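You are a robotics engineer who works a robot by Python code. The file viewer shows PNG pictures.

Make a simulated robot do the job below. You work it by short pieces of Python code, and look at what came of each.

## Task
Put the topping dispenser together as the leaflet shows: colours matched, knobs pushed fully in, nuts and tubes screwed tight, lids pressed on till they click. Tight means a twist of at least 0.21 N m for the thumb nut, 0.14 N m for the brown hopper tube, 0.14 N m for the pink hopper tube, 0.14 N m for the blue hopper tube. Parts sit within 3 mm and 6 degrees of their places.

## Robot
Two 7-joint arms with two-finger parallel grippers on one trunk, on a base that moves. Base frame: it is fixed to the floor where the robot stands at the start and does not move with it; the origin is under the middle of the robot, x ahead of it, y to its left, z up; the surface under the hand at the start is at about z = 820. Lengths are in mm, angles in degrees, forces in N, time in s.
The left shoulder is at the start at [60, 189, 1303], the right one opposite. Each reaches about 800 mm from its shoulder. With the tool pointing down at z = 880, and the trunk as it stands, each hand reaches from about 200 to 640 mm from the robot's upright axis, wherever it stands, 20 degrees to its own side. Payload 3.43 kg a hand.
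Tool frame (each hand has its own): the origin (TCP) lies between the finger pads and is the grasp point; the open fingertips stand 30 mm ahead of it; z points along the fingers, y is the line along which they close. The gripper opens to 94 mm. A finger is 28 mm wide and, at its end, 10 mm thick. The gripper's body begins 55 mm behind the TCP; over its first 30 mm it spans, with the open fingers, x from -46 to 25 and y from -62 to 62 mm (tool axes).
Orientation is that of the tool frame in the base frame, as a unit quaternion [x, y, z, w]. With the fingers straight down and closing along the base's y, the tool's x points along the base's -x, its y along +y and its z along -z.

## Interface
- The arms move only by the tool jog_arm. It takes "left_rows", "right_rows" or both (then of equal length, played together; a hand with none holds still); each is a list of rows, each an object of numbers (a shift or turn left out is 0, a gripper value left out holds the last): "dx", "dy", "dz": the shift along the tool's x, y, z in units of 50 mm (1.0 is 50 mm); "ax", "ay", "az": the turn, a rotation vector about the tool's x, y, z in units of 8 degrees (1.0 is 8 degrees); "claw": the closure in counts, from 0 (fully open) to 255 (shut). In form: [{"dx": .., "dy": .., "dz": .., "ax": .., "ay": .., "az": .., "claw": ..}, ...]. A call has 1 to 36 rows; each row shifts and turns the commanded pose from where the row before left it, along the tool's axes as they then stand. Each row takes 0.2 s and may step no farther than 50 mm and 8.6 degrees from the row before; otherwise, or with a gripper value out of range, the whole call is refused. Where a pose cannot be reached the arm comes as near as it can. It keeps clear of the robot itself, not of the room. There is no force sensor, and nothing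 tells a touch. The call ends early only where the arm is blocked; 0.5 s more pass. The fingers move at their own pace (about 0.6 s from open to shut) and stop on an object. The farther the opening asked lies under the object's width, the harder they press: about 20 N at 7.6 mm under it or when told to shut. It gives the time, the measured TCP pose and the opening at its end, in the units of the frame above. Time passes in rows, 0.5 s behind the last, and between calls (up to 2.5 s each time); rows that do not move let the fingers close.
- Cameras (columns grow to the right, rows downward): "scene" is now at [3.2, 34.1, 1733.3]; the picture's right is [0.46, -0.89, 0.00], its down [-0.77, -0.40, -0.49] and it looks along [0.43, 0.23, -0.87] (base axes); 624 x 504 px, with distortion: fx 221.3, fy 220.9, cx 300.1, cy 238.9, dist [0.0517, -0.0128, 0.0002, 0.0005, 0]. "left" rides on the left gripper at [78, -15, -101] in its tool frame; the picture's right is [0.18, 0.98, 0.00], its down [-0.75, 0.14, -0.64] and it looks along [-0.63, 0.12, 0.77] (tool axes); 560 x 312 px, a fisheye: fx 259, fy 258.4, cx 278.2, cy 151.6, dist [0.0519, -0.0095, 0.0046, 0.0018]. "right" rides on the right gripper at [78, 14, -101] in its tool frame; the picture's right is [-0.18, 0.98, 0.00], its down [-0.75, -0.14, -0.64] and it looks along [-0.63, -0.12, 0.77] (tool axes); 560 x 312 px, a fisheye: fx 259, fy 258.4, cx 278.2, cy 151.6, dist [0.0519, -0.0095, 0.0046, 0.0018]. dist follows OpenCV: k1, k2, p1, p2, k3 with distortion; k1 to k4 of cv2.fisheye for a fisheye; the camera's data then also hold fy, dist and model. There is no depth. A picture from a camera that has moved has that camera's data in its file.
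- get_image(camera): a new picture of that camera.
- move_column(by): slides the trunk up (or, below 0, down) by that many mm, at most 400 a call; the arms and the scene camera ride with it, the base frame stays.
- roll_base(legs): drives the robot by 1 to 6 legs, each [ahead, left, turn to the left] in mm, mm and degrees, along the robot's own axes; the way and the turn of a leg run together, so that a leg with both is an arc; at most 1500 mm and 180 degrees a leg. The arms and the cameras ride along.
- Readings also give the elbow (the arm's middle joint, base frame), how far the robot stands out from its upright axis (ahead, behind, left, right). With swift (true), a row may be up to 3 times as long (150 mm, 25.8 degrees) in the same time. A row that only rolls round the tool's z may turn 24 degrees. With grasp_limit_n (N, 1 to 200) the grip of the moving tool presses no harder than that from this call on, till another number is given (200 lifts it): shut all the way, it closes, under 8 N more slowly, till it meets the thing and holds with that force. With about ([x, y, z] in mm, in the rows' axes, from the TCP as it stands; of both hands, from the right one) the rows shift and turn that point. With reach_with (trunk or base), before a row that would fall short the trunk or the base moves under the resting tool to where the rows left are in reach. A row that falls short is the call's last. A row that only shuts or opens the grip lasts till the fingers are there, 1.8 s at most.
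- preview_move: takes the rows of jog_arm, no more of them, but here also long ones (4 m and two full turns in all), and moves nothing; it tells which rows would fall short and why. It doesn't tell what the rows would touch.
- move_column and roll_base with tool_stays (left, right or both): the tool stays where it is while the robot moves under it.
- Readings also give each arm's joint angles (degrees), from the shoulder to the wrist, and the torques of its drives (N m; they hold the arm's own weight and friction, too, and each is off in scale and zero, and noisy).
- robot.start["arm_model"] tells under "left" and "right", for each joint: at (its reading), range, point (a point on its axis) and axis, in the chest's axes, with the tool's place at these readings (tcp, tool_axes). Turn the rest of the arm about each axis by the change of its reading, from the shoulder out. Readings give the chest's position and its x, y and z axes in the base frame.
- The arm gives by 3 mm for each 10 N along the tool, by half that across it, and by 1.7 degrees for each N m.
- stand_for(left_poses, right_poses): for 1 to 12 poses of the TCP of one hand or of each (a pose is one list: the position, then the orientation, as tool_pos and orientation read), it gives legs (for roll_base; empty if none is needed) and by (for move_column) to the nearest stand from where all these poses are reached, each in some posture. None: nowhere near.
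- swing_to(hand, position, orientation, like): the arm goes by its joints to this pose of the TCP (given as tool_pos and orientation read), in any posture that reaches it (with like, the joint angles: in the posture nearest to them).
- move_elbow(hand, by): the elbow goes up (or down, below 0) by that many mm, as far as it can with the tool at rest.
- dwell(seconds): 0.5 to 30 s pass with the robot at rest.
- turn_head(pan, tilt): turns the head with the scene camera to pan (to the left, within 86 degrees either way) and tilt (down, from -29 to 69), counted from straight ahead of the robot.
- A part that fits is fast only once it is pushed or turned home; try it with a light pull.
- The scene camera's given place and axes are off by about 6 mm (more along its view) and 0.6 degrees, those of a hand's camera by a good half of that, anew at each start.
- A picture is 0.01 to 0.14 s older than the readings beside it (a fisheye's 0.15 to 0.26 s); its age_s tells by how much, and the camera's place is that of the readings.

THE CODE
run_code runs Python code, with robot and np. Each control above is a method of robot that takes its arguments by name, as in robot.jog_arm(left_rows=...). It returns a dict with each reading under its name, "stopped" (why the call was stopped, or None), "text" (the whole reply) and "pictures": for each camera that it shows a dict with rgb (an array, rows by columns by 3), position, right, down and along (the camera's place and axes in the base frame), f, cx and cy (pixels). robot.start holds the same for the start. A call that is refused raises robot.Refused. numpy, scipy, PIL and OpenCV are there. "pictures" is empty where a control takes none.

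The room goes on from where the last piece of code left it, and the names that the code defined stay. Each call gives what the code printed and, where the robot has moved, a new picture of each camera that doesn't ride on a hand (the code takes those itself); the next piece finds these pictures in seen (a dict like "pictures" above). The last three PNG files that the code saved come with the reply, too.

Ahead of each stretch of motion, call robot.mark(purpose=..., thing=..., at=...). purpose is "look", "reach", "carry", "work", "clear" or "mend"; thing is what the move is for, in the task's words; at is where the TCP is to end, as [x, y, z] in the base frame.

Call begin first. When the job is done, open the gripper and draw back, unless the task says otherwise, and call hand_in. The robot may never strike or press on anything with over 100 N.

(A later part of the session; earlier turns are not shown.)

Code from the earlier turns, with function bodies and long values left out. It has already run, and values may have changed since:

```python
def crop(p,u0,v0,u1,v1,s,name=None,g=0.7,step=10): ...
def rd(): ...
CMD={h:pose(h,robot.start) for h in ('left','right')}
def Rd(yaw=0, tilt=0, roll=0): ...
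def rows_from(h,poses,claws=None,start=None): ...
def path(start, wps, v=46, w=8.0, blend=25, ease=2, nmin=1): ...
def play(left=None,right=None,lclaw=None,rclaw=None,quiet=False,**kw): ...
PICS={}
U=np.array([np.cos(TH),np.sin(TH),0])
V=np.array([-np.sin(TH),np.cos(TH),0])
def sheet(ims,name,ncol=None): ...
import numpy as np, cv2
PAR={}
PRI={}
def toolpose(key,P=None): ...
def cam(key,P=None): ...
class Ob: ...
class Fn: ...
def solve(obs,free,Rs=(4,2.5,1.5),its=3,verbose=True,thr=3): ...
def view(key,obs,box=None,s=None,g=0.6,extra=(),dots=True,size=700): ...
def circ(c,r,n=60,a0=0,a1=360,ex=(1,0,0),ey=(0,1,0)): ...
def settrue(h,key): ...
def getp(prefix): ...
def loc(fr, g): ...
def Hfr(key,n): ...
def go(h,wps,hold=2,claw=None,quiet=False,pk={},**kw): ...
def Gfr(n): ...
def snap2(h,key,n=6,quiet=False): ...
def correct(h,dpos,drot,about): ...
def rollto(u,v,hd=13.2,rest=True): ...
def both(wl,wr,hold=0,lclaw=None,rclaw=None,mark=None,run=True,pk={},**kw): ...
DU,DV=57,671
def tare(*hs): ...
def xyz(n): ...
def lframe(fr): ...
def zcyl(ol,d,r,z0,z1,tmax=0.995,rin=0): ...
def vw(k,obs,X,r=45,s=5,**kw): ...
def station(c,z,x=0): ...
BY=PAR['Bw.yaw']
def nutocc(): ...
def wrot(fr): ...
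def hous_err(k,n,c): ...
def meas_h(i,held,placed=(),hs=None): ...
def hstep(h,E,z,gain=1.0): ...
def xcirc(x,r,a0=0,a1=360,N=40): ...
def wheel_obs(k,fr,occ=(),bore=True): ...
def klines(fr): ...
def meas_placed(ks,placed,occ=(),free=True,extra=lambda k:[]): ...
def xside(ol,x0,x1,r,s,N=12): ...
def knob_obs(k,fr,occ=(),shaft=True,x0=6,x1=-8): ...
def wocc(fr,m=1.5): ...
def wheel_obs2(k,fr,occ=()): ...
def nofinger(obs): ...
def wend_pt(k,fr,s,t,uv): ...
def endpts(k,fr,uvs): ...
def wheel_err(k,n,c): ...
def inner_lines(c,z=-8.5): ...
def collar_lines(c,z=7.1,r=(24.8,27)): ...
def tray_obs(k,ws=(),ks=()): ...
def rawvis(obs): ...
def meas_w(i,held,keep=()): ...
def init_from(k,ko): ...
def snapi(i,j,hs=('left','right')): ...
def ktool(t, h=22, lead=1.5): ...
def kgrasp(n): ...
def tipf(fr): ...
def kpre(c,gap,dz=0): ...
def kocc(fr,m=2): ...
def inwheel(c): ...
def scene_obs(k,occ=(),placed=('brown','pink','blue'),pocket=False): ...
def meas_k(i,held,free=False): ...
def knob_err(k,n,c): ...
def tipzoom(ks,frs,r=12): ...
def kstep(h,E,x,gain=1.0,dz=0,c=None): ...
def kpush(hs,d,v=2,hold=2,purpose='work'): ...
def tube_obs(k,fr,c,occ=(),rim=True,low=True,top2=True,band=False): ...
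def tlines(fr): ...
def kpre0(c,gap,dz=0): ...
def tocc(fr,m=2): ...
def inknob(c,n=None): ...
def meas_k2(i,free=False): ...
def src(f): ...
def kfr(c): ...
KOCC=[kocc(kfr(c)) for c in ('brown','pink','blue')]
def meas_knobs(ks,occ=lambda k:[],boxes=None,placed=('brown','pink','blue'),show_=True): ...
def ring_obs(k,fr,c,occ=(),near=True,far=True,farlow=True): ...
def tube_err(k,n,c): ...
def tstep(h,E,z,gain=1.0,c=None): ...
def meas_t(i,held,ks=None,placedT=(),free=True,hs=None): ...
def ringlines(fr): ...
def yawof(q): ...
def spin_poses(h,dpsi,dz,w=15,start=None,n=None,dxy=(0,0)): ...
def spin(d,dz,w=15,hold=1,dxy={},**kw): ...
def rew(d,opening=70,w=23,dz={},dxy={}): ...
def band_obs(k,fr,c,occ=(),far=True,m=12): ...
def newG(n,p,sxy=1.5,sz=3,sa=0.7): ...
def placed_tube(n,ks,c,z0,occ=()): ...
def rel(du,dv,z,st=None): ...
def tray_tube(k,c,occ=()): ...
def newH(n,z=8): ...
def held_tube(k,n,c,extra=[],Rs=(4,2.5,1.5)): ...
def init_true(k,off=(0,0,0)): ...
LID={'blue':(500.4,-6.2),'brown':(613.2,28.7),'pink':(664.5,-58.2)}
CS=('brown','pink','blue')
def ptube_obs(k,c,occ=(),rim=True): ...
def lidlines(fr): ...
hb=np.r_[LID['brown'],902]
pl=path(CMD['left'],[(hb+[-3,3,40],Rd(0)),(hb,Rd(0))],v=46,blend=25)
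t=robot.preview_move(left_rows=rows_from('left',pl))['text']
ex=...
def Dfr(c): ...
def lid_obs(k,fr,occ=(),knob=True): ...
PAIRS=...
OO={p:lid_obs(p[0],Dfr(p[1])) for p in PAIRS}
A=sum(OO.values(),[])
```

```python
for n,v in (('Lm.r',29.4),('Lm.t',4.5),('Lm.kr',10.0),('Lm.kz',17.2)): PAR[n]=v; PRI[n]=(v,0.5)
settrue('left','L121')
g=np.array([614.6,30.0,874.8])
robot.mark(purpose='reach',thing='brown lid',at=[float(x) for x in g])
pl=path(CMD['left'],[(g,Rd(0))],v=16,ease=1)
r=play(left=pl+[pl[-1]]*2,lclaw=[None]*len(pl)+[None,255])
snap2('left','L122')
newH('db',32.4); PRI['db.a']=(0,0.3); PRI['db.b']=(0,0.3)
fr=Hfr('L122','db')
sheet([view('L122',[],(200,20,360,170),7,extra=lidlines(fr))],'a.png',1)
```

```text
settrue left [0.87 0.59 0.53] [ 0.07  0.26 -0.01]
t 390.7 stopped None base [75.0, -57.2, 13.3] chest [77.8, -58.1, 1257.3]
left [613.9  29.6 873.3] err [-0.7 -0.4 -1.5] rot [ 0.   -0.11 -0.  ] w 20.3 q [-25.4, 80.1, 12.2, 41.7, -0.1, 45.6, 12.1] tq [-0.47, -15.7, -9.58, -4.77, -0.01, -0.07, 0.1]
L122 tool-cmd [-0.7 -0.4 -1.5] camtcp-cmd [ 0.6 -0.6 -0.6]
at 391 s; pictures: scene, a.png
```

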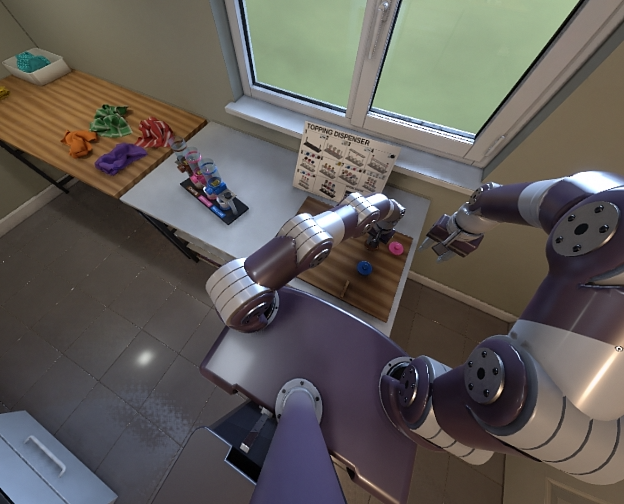

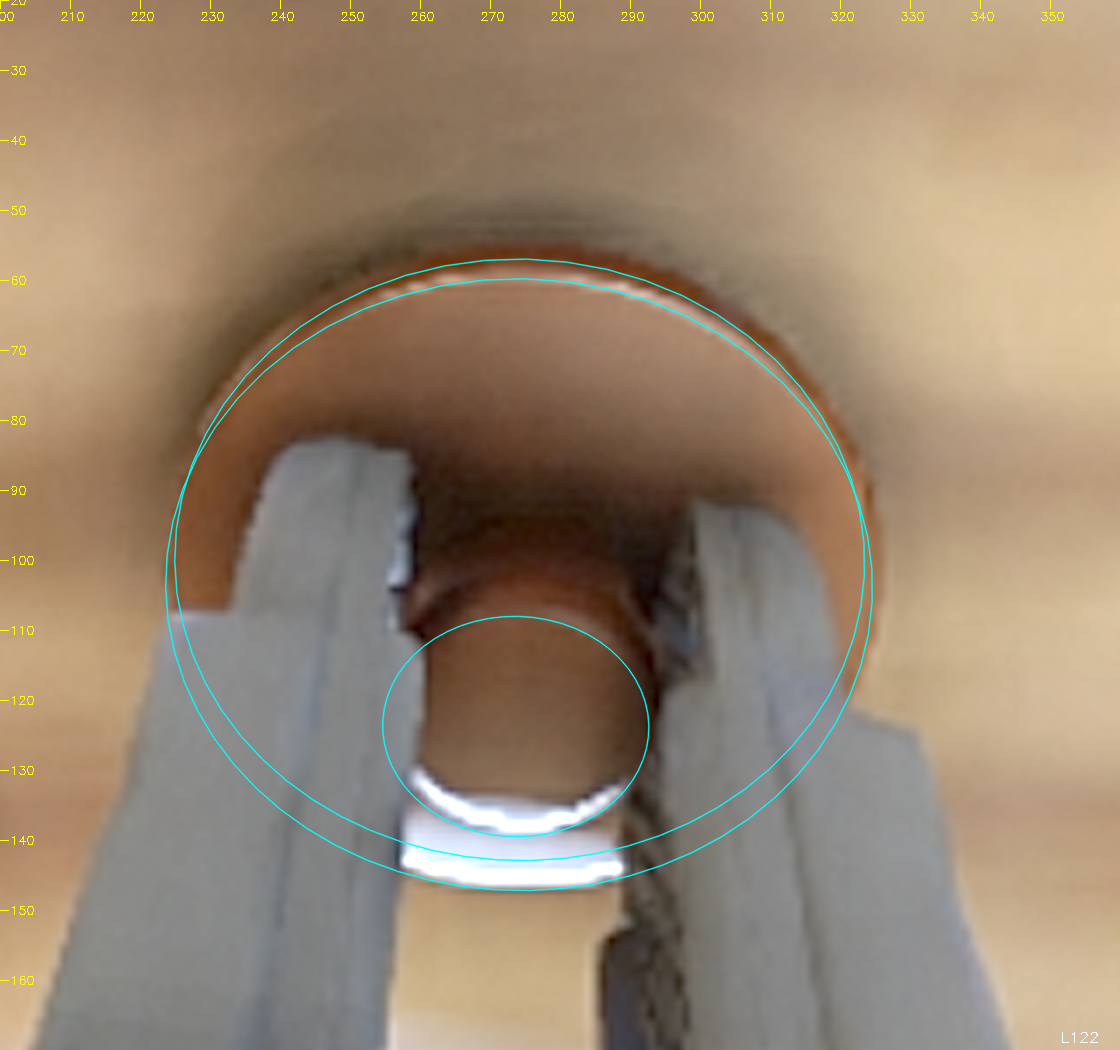

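```python
p,R=CMD['left']; cl_=rel(468,140,1148)
pl=path(CMD['left'],[(p+[0,0,35],R),(cl_,Rd(0))],v=46,blend=20)
hb=np.array([501.3,-5.6,902])
pr=path(CMD['right'],[(hb+[0,-12,50],Rd(0)),(hb,Rd(0))],v=44,blend=25)
n0=3
pr=[CMD['right']]*n0+pr; n=max(len(pl),len(pr)); pl=pl+[pl[-1]]*(n-len(pl)); pr=pr+[pr[-1]]*(n-len(pr))
print([round(np.linalg.norm((a[0]-b[0])[:2])) for a,b in zip(pl,pr)])
pl+=[pl[-1]]*2; pr+=[pr[-1]]*2
t=robot.preview_move(left_rows=rows_from('left',pl),right_rows=rows_from('right',pr))['text']; print(t)
if 'every row' in t:
    robot.mark(purpose='reach',thing='blue lid',at=[float(x) for x in hb])
    r=play(left=pl,right=pr,grasp_limit_n=200)
    snap2('left','L123'); snap2('right','R123'); init_true('R123',(0,0,0))
    k='R123'; O=lid_obs(k,Dfr('blue'))+lid_obs(k,Dfr('brown'))[:0]+lid_obs(k,Dfr('pink')); solve(O,[k],Rs=(3,2,1.5))
    print(np.round(toolpose(k)[0]-PICS[k]['cmd'][0],2),toolpose(k)[0]-Dfr('blue')(PAR,[0,0,0]))
    sheet([view(k,O,(150,20,400,230),4.2),view('L123',[],(200,20,360,170),5.8,extra=lidlines(Hfr('L123','db')))],'a.png',2)
```

```text
[183, 185, 198, 208, 213, 213, 213, 214, 209, 200, 194, 191]
every row is in reach
t 394.4 stopped None base [75.0, -57.2, 13.3] chest [77.8, -57.0, 1257.4]
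left [ 498.   184.9 1147. ] err [-3.5 -0.2 -1. ] rot [-0.   -0.23 -0.  ] w 20.3 q [-7.3, 18.1, 23.1, 90.0, 0.0, 48.4, -6.0] tq [0.06, -10.21, -9.43, -5.26, 0.04, 0.0, 0.06]
right [500.6  -3.  900.5] err [-0.7  2.6 -1.5] rot [ 0.11 -0.11  0.11] w 42.5 q [-21.2, 44.8, 38.9, 78.3, 0.4, 17.8, 34.0] tq [-2.0, -9.12, -8.17, -4.08, 0.23, 0.22, -0.03]
L123 tool-cmd [-3.5 -0.2 -1. ] camtcp-cmd [-3.  -1.4 -1.9]
R123 tool-cmd [-0.7  2.6 -1.5] camtcp-cmd [ 0.1  0.8 -2.3]
R123 x=1.42(0.15) y=-0.20(0.12) z=-1.06(0.28) a=-0.01(0.07) b=-0.00(0.07) c=0.00(0.07)
[ 1.14  1.52 -2.97] [ 0.95  1.46 56.56]
at 394 s; pictures: scene
```

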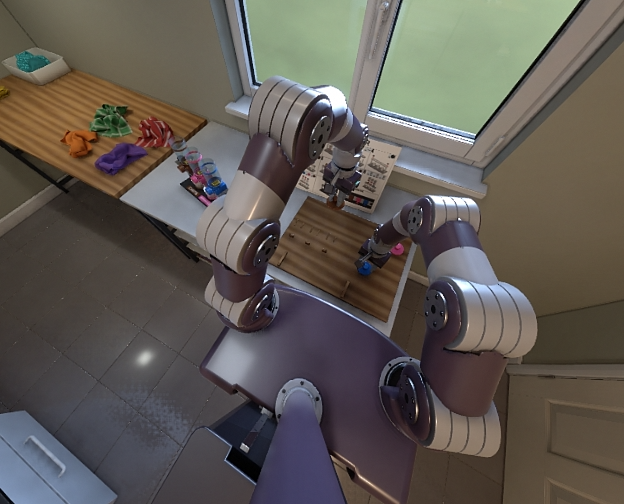

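```python
sheet([view('R123',O,(150,20,400,230),3.6),view('L123',[],(200,20,360,170),5,extra=lidlines(Hfr('L123','db')))],'a.png',2)
print(rd()['left_gripper_width'])
```

```text
20.3
at 394 s; pictures: a.png
```

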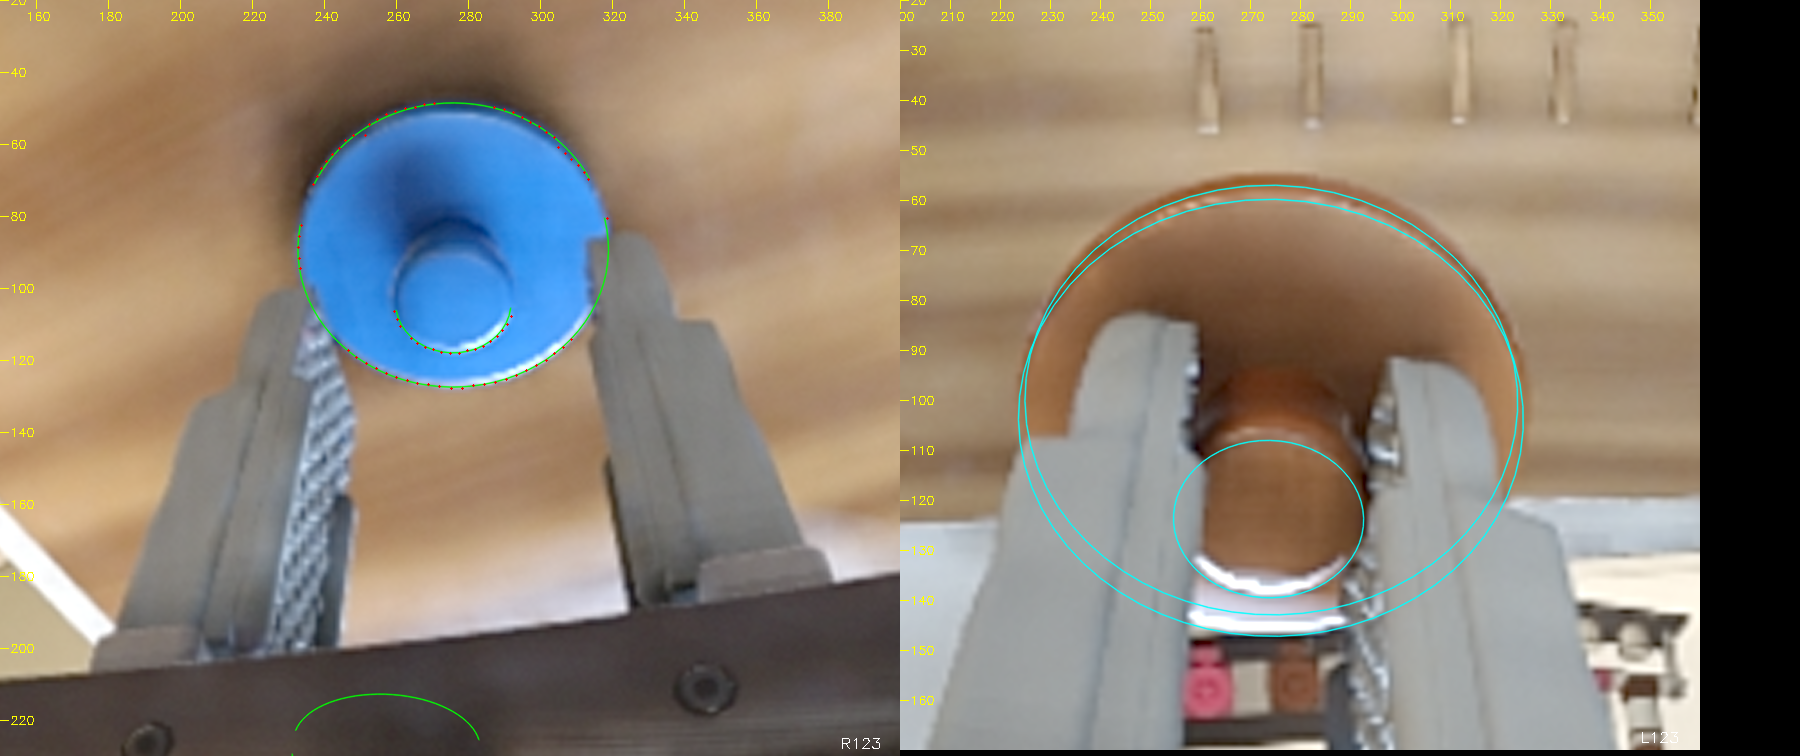

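```python
CMD['right']=(CMD['right'][0]+[0.6,1.4,-2.0],CMD['right'][1])
g=np.array([PAR['Dblue.x'],PAR['Dblue.y'],874.5])
robot.mark(purpose='reach',thing='blue lid',at=[float(x) for x in g])
pr=path(CMD['right'],[(g,Rd(0))],v=16,ease=1)
r=play(right=pr+[pr[-1]]*2,rclaw=[None]*len(pr)+[None,255])
if 18<r['right_gripper_width']<23:
    cr_=rel(428,-100,1148)
    robot.mark(purpose='carry',thing='blue lid',at=[float(x) for x in cr_])
    r=go('right',[(g+[0,0,35],Rd(0)),(cr_,Rd(0))],v=46,blend=20,hold=0)
snap2('left','L124'); snap2('right','R124')
newH('du',32.2); PRI['du.a']=(0,0.3); PRI['du.b']=(0,0.3)
sheet([view('L124',[],(200,20,360,170),5.5,extra=lidlines(Hfr('L124','db'))),view('R124',[],(200,20,360,170),5.5,extra=lidlines(Hfr('R124','du')))],'a.png',2)
```

```text
t 396.2 stopped None base [75.0, -57.2, 13.3] chest [77.9, -57.0, 1257.4]
right [500.7  -8.1 874.9] err [-0.8 -2.6  0.4] rot [0.11 0.   0.11] w 20.1 q [-20.9, 49.2, 39.2, 75.4, 0.5, 16.2, 33.6] tq [-1.96, -9.54, -7.51, -3.99, 0.15, 0.21, 0.05]
t 398.5 stopped None base [75.0, -57.2, 13.3] chest [77.6, -57.4, 1257.4]
right [ 517.5  -58.3 1147.6] err [ 0.1 -1.7 -0.4] rot [0.11 0.   0.11] w 20.1 q [-13.0, 11.4, 27.3, 94.9, 0.2, 46.4, 26.1] tq [-2.08, -6.33, -8.44, -7.04, 0.18, 0.23, 0.08]
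L124 tool-cmd [-3.1 -0.4 -1.1] camtcp-cmd [-2.6 -1.7 -2. ]
R124 tool-cmd [ 0.1 -1.7 -0.4] camtcp-cmd [ 0.9 -1.6  0.2]
at 398 s; pictures: scene, a.png
```

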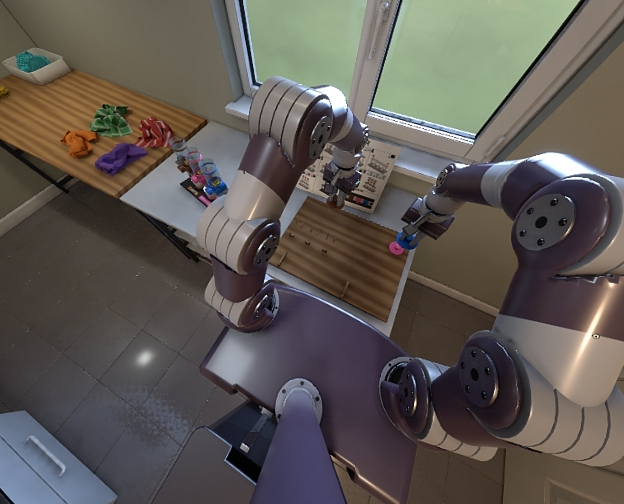

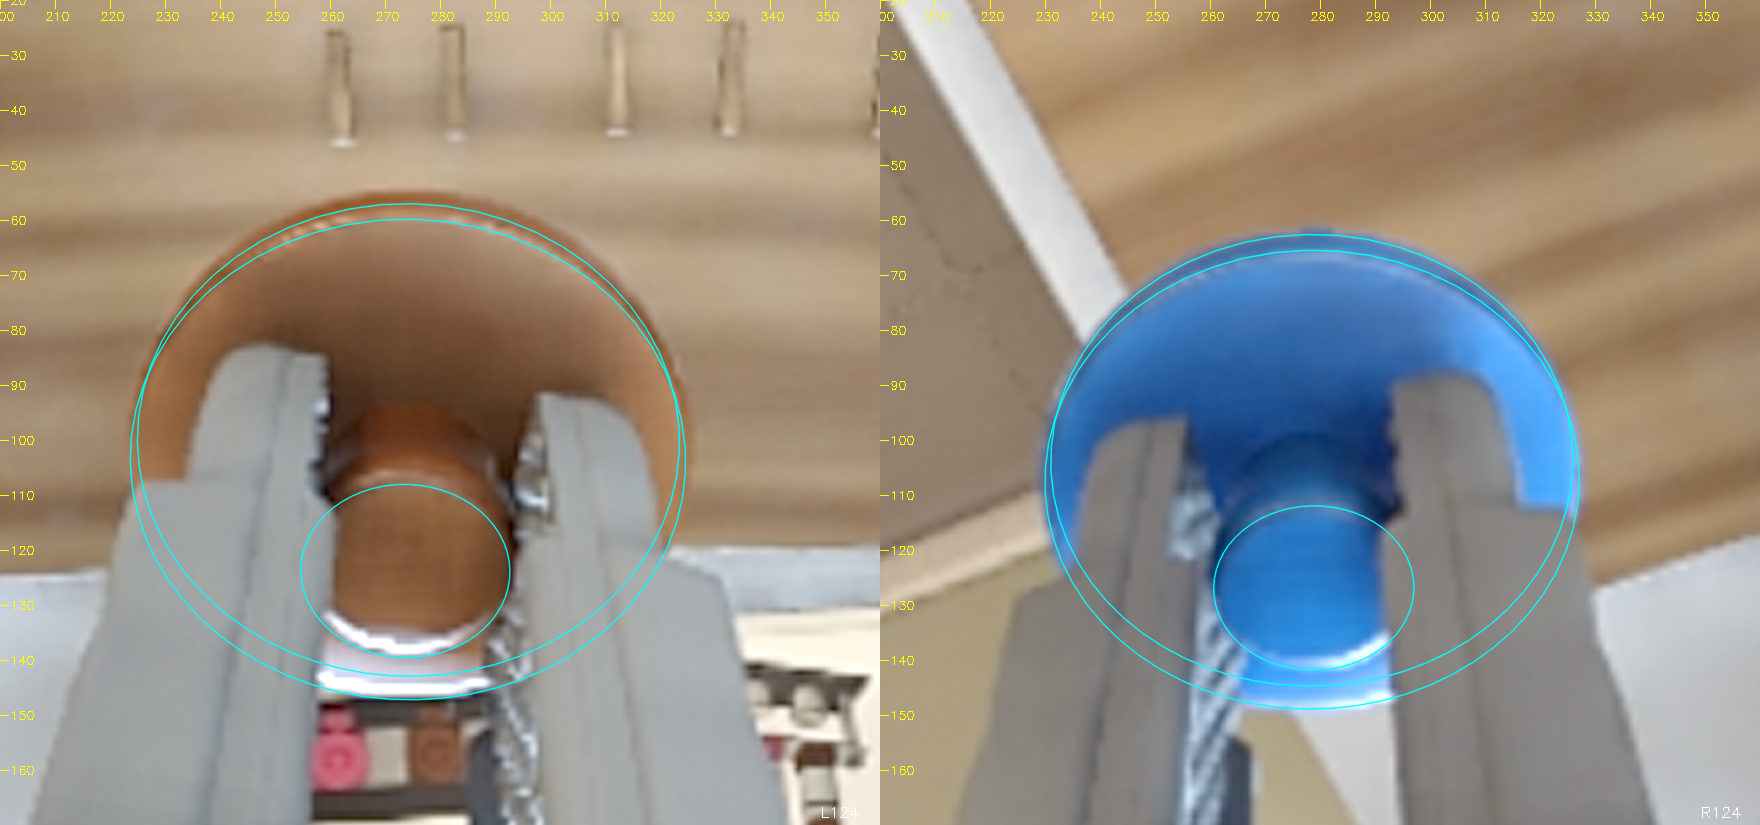

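```python
robot.mark(purpose='carry',thing='brown and blue lids',at=[float(x) for x in (525*U+811*V)[:2]]+[1148.])
r=rollto(DU,DV+2)
snap2('left','L125'); snap2('right','R125')
def locc(fr,m=1.5):
    def f(o,X):
        O,M=lframe(fr); return zcyl(M@(o-O),(X-o)@M.T,30+m,-13,m)
    return f
def held_lid(k,n,free=None):
    O=lid_obs(k,Hfr(k,n)); solve(O,free or [n],Rs=(3,2,1.5),verbose=False); print(n,getp(n)); return O
PAR['Lm.r']=29.7; PRI['Lm.r']=(29.7,0.3)
for n,z in (('db',31.6),('du',32.2)): PAR[n+'.z']=z; PRI[n+'.z']=(z,0.6)
O=lid_obs('L124',Hfr('L124','db'))+lid_obs('R124',Hfr('R124','du'))+lid_obs('L125',Hfr('L125','db'))+lid_obs('R125',Hfr('R125','du'))
solve(O,['db','du','Lm.r','Lm.t','Lm.kr','Lm.kz'],Rs=(3,2,1.5))
ex=sum([[Gfr('P'+c)(PAR,circ([0,0,z],29.6)) for z in (0,-21.4,-29.8)] for c in CS],[])
sheet([view('L125',O[6:9],(0,0,420,170),4.4,extra=ex),view('R125',O[9:],(140,0,560,170),4.4,extra=ex)],'a.png',1)
```

```text
at [ 60. -73.] heading 13.31
t 402.9 stopped None base [-101.1, 675.8, 12.8] chest [-95.4, 677.2, 1257.0]
left [ 325.3  916.2 1147.4] err [0. 0. 0.] rot [0. 0. 0.] w 20.3 q [-7.3, 18.2, 23.1, 89.8, 0.0, 48.5, -6.0] tq [0.05, -10.98, -9.15, -4.97, 0.1, -0.09, 0.04]
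right [ 343.1  674.5 1147.9] err [0. 0. 0.] rot [0. 0. 0.] w 20.1 q [-13.1, 11.4, 27.2, 94.9, 0.2, 46.5, 26.2] tq [-2.24, -6.67, -8.8, -6.56, 0.17, 0.19, 0.07]
at [ 58. 681.] heading 13.03
L125 tool-cmd [0. 0. 0.] camtcp-cmd [ 3.4 -1.1 -1.3]
R125 tool-cmd [0. 0. 0.] camtcp-cmd [ 1.8 -0.9  0.2]
db x=1.86(0.24) y=-0.12(0.06) z=30.63(0.42) a=0.00(0.28) b=-0.14(0.24) c=0.00(0.01)
du x=0.02(0.27) y=-0.25(0.07) z=33.51(0.43) a=0.06(0.28) b=0.27(0.25) c=-0.00(0.01)
Lm.r =29.35(0.10)
Lm.t =4.19(0.31)
Lm.kr =9.92(0.30)
Lm.kz =17.03(0.41)
at 403 s; pictures: scene, a.png
```

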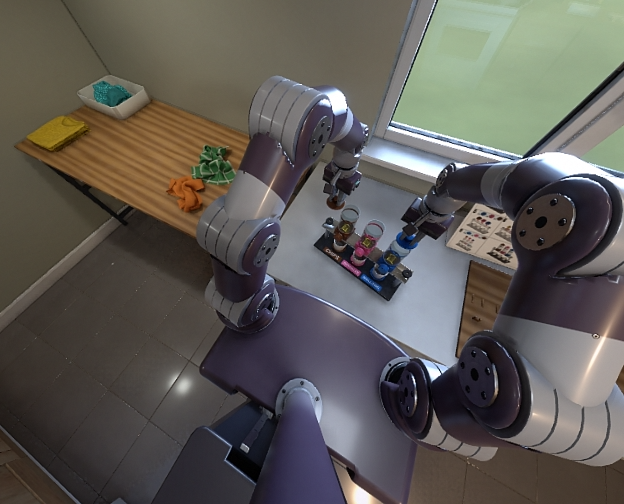

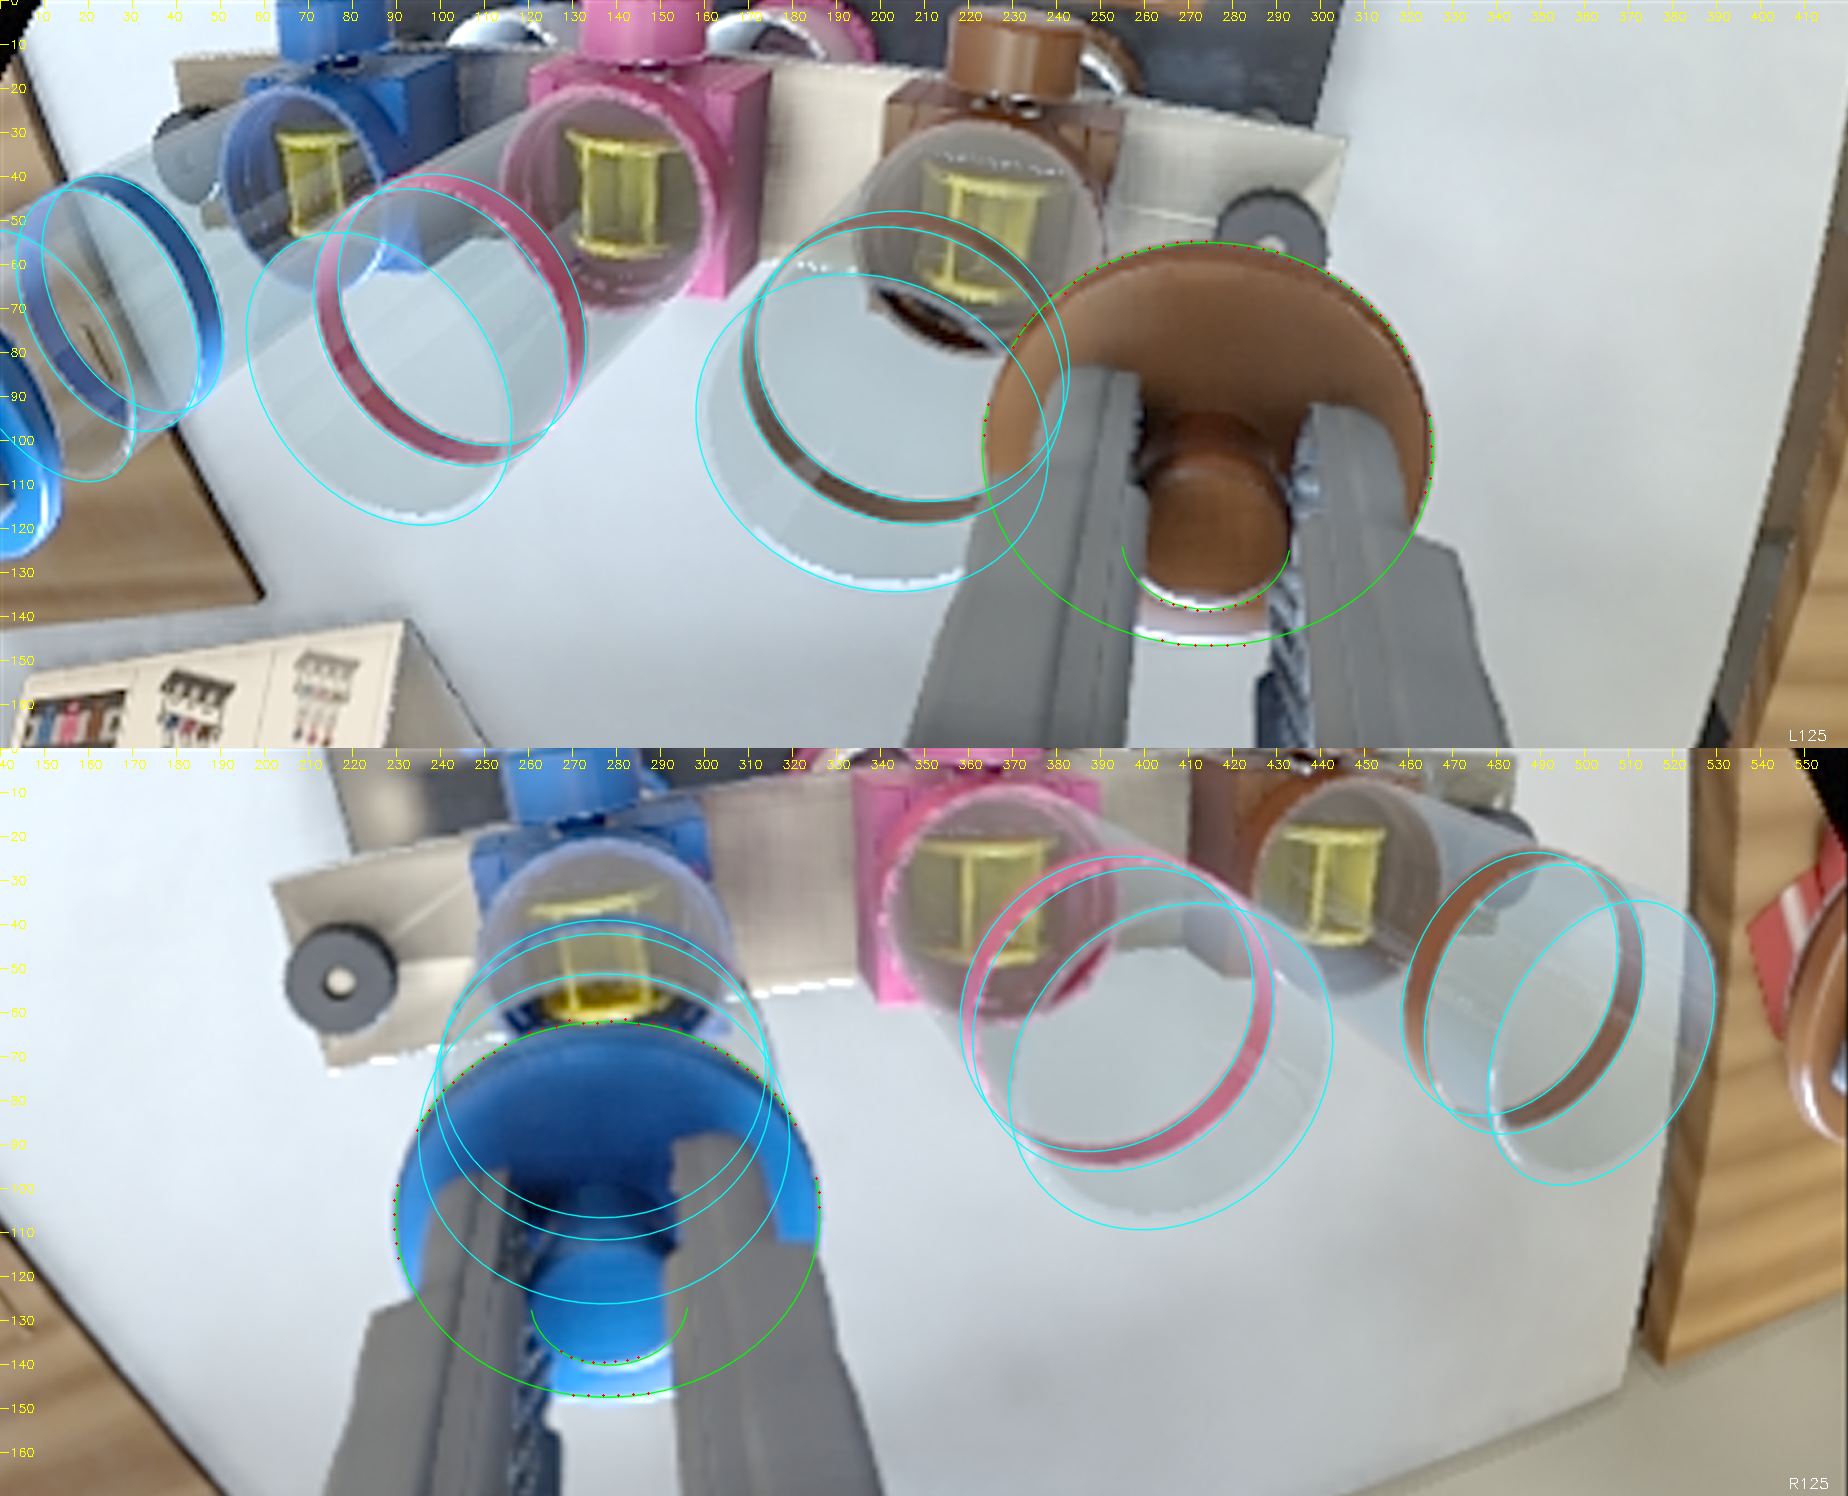

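```python
def lid_obs(k,fr,occ=(),knob=True,pol=None):
    O,M=lframe(fr); ol=M@(cam(k)['position']-O); az=np.degrees(np.arctan2(ol[1],ol[0])); rho=np.hypot(ol[0],ol[1]); ha=np.degrees(np.arccos(min(1,30/rho)))
    def kn(o,X):
        O,M=lframe(fr); return zcyl(M@(o-O),(X-o)@M.T,12.5,0.5,PAR['Lm.kz']+1.5)
    out=[Ob(k,loc(fr,lambda P:circ([0,0,-P['Lm.t']],P['Lm.r'],36,az-ha+8,az+ha-8)),'llow',occ=list(occ)),
         Ob(k,loc(fr,lambda P:circ([0,0,0],P['Lm.r'],48,az+ha+5,az+355-ha)),'ltop',occ=list(occ)+[kn])]
    if knob: out.append(Ob(k,loc(fr,lambda P:circ([0,0,P['Lm.kz']],P['Lm.kr'],20,az+95,az+265)),'lkn',occ=list(occ),w=0.6))
    return out
PAR['du.z']=31.8; PAR['du.x']=0.4; PRI['du.z']=(32.2,0.6); PAR['Lm.r']=29.5
O=lid_obs('L124',Hfr('L124','db'))+lid_obs('R124',Hfr('R124','du'))+lid_obs('L125',Hfr('L125','db'))+lid_obs('R125',Hfr('R125','du'))
solve(O,['db','du','Lm.r','Lm.t','Lm.kr','Lm.kz'],Rs=(1.2,1.0))
LO=O
heldL={'left':('db','brown'),'right':('du','blue')}
def lid_err(k,n,c):
    fr=Hfr(k,n); X=fr(PAR,np.array([[0,0,-PAR['Lm.t']],[0,0,10.]])); e=X[0]-xyz('P'+c); a=X[1]-X[0]; a/=np.linalg.norm(a); rv=np.degrees([-a[1],a[0],0])
    print(k,c,'flange underside - tube top',np.round(e,2),'rot',np.round(rv,2),'true-cmd',np.round(toolpose(k)[0]-PICS[k]['cmd'][0],2)); return e,rv,X[0]
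def meas_l(i,held,free=False,lidded=(),Rs=(3,2,1.5),hs=('left','right')):
    ks=[h[0].upper()+str(i) for h in hs]; lo=[locc(Hfr(h[0].upper()+str(i),n)) for h,(n,c) in held.items()]+[locc(lambda P,X,c=c:Gfr('P'+c)(P,np.array(X,float)+[0,0,4.2])) for c in lidded]; A=[]
    for k in ks:
        O=scene_obs(k,KOCC+lo+[tocc(Gfr('P'+c),1) for c in CS]); T=[]
        for c in CS: T+=ptube_obs(k,c,occ=lo,rim=False)
        solve(O+T,[k],Rs=Rs,verbose=False); PICS[k]['obs']=O+T; A+=O+T
    if free:
        solve(A,ks+['P'+c for c in CS]+['W'+c for c in CS],Rs=(1.5,),verbose=False)
        for c in CS: print(c,np.round(xyz('P'+c)-station(c,0),2),'housing',np.round(xyz('W'+c)-station(c,0),2),round(PAR['W'+c+'.yaw']-BY,1))
    return {h:lid_err(h[0].upper()+str(i),n,c) for h,(n,c) in held.items()}
for c in CS:
    for a in 'xyz': PRI['P'+c+'.'+a]=(PAR['P'+c+'.'+a],1.0)
E=meas_l(125,heldL,free=True)
sheet([view('L125',PICS['L125']['obs']+LO[6:9],(0,0,420,170),4.4),view('R125',PICS['R125']['obs']+LO[9:],(140,0,560,170),4.4)],'a.png',1)
```

```text
db x=1.16(0.25) y=-0.01(0.06) z=31.64(0.42) a=0.01(0.28) b=-0.04(0.25) c=0.00(0.01)
du x=-0.18(0.27) y=-0.19(0.07) z=32.28(0.43) a=-0.05(0.28) b=-0.23(0.25) c=-0.00(0.01)
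Lm.r =29.53(0.10)
Lm.t =5.00(0.31)
Lm.kr =10.06(0.31)
Lm.kz =17.21(0.41)
brown [   0.67   -0.42 1086.24] housing [  0.82  -0.18 976.29] -0.8
pink [   0.37    0.17 1085.93] housing [ -0.26  -0.   976.25] -3.5
blue [   0.39   -0.31 1085.79] housing [  0.36   0.12 976.28] -0.7
L125 brown flange underside - tube top [-20.44  52.3   23.83] rot [-0.07 -0.21  0.  ] true-cmd [ 1.45 -0.83 -0.68]
R125 blue flange underside - tube top [-0.17  0.34 25.13] rot [ 0.13 -0.2   0.  ] true-cmd [ 1.24 -1.36  0.3 ]
at 403 s; pictures: a.png
```

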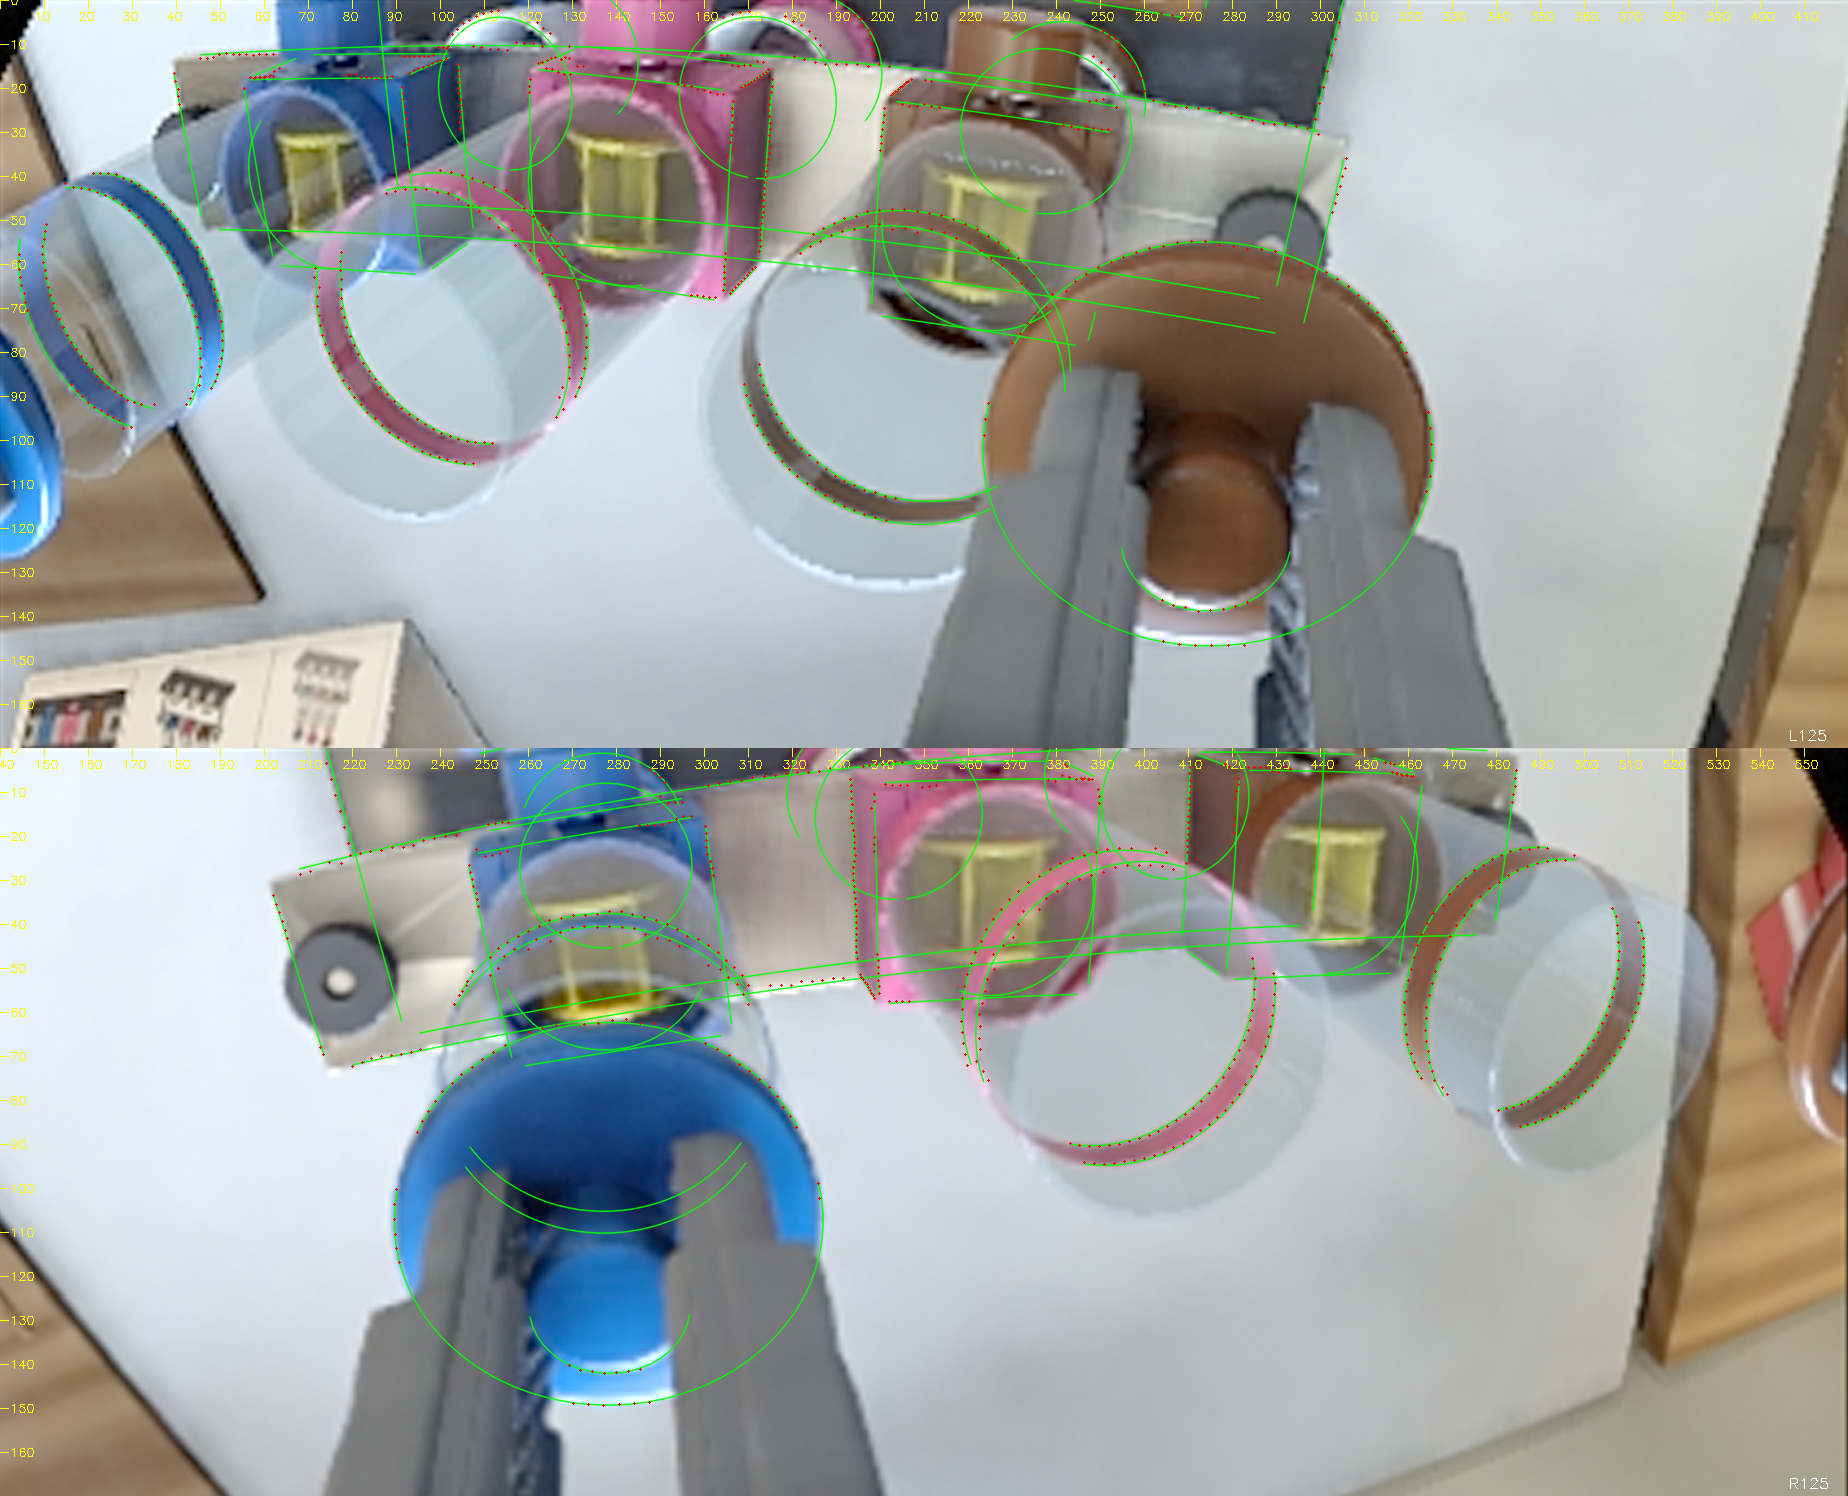

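```python
def lstep(h,E,z,gain=1.0,rot=1.0):
    e,rv,sp=E[h]; return correct(h,np.array([-gain*e[0],-gain*e[1],z-e[2]]),-rot*gain*rv,sp)
tl_=lstep('left',E,11); tr_=lstep('right',E,11)
wl=[(tl_[0]+[-1.5,4,8],tl_[1]),tl_]; wr=[tr_]
ok=both(wl,wr,hold=2,mark=('carry','brown and blue lids',tl_[0]),v=20,ease=1)
snap2('left','L126',quiet=True); snap2('right','R126',quiet=True); init_from('L126','L125'); init_from('R126','R125')
E=meas_l(126,heldL,free=False)
ex=lidlines(Hfr('L126','db'))+lidlines(Hfr('R126','du'))+[Gfr('P'+c)(PAR,circ([0,0,0],29.5)) for c in CS]
sheet([view('L126',PICS['L126']['obs'],(0,0,360,150),5,extra=ex),view('R126',PICS['R126']['obs'],(200,0,560,150),5,extra=ex)],'a.png',1)
sheet([crop(PICS['L126'],10,15,110,125,8),crop(PICS['R126'],455,15,555,125,8)],'b.png',2)
tare()
```

```text
7 every row is in reach
t 405.0 stopped None base [-101.1, 675.8, 12.8] chest [-95.2, 676.8, 1257.0]
left [ 344.6  863.4 1134.5] err [-1.3 -0.5 -0.1] rot [-0.07 -0.32 -0.  ] w 20.3 q [-14.5, 22.5, 22.6, 86.0, 0.0, 48.6, 1.2] tq [0.15, -11.57, -9.31, -4.96, -0.02, 0.02, 0.09]
right [ 344.5  673.1 1134.1] err [ 1.1 -1.1  0.3] rot [ 0.13 -0.08 -0.  ] w 20.1 q [-13.1, 12.4, 28.3, 95.0, 0.2, 44.2, 26.1] tq [-2.07, -6.72, -8.68, -6.33, 0.21, 0.14, 0.06]
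L126 brown flange underside - tube top [-0.57  0.58 11.48] rot [-0.12 -0.35  0.  ] true-cmd [ 0.66 -0.17 -0.2 ]
R126 blue flange underside - tube top [-0.74  0.83 11.24] rot [ 0.14 -0.24  0.  ] true-cmd [ 0.35 -0.63  0.54]
at 405 s; pictures: scene, a.png, b.png
```

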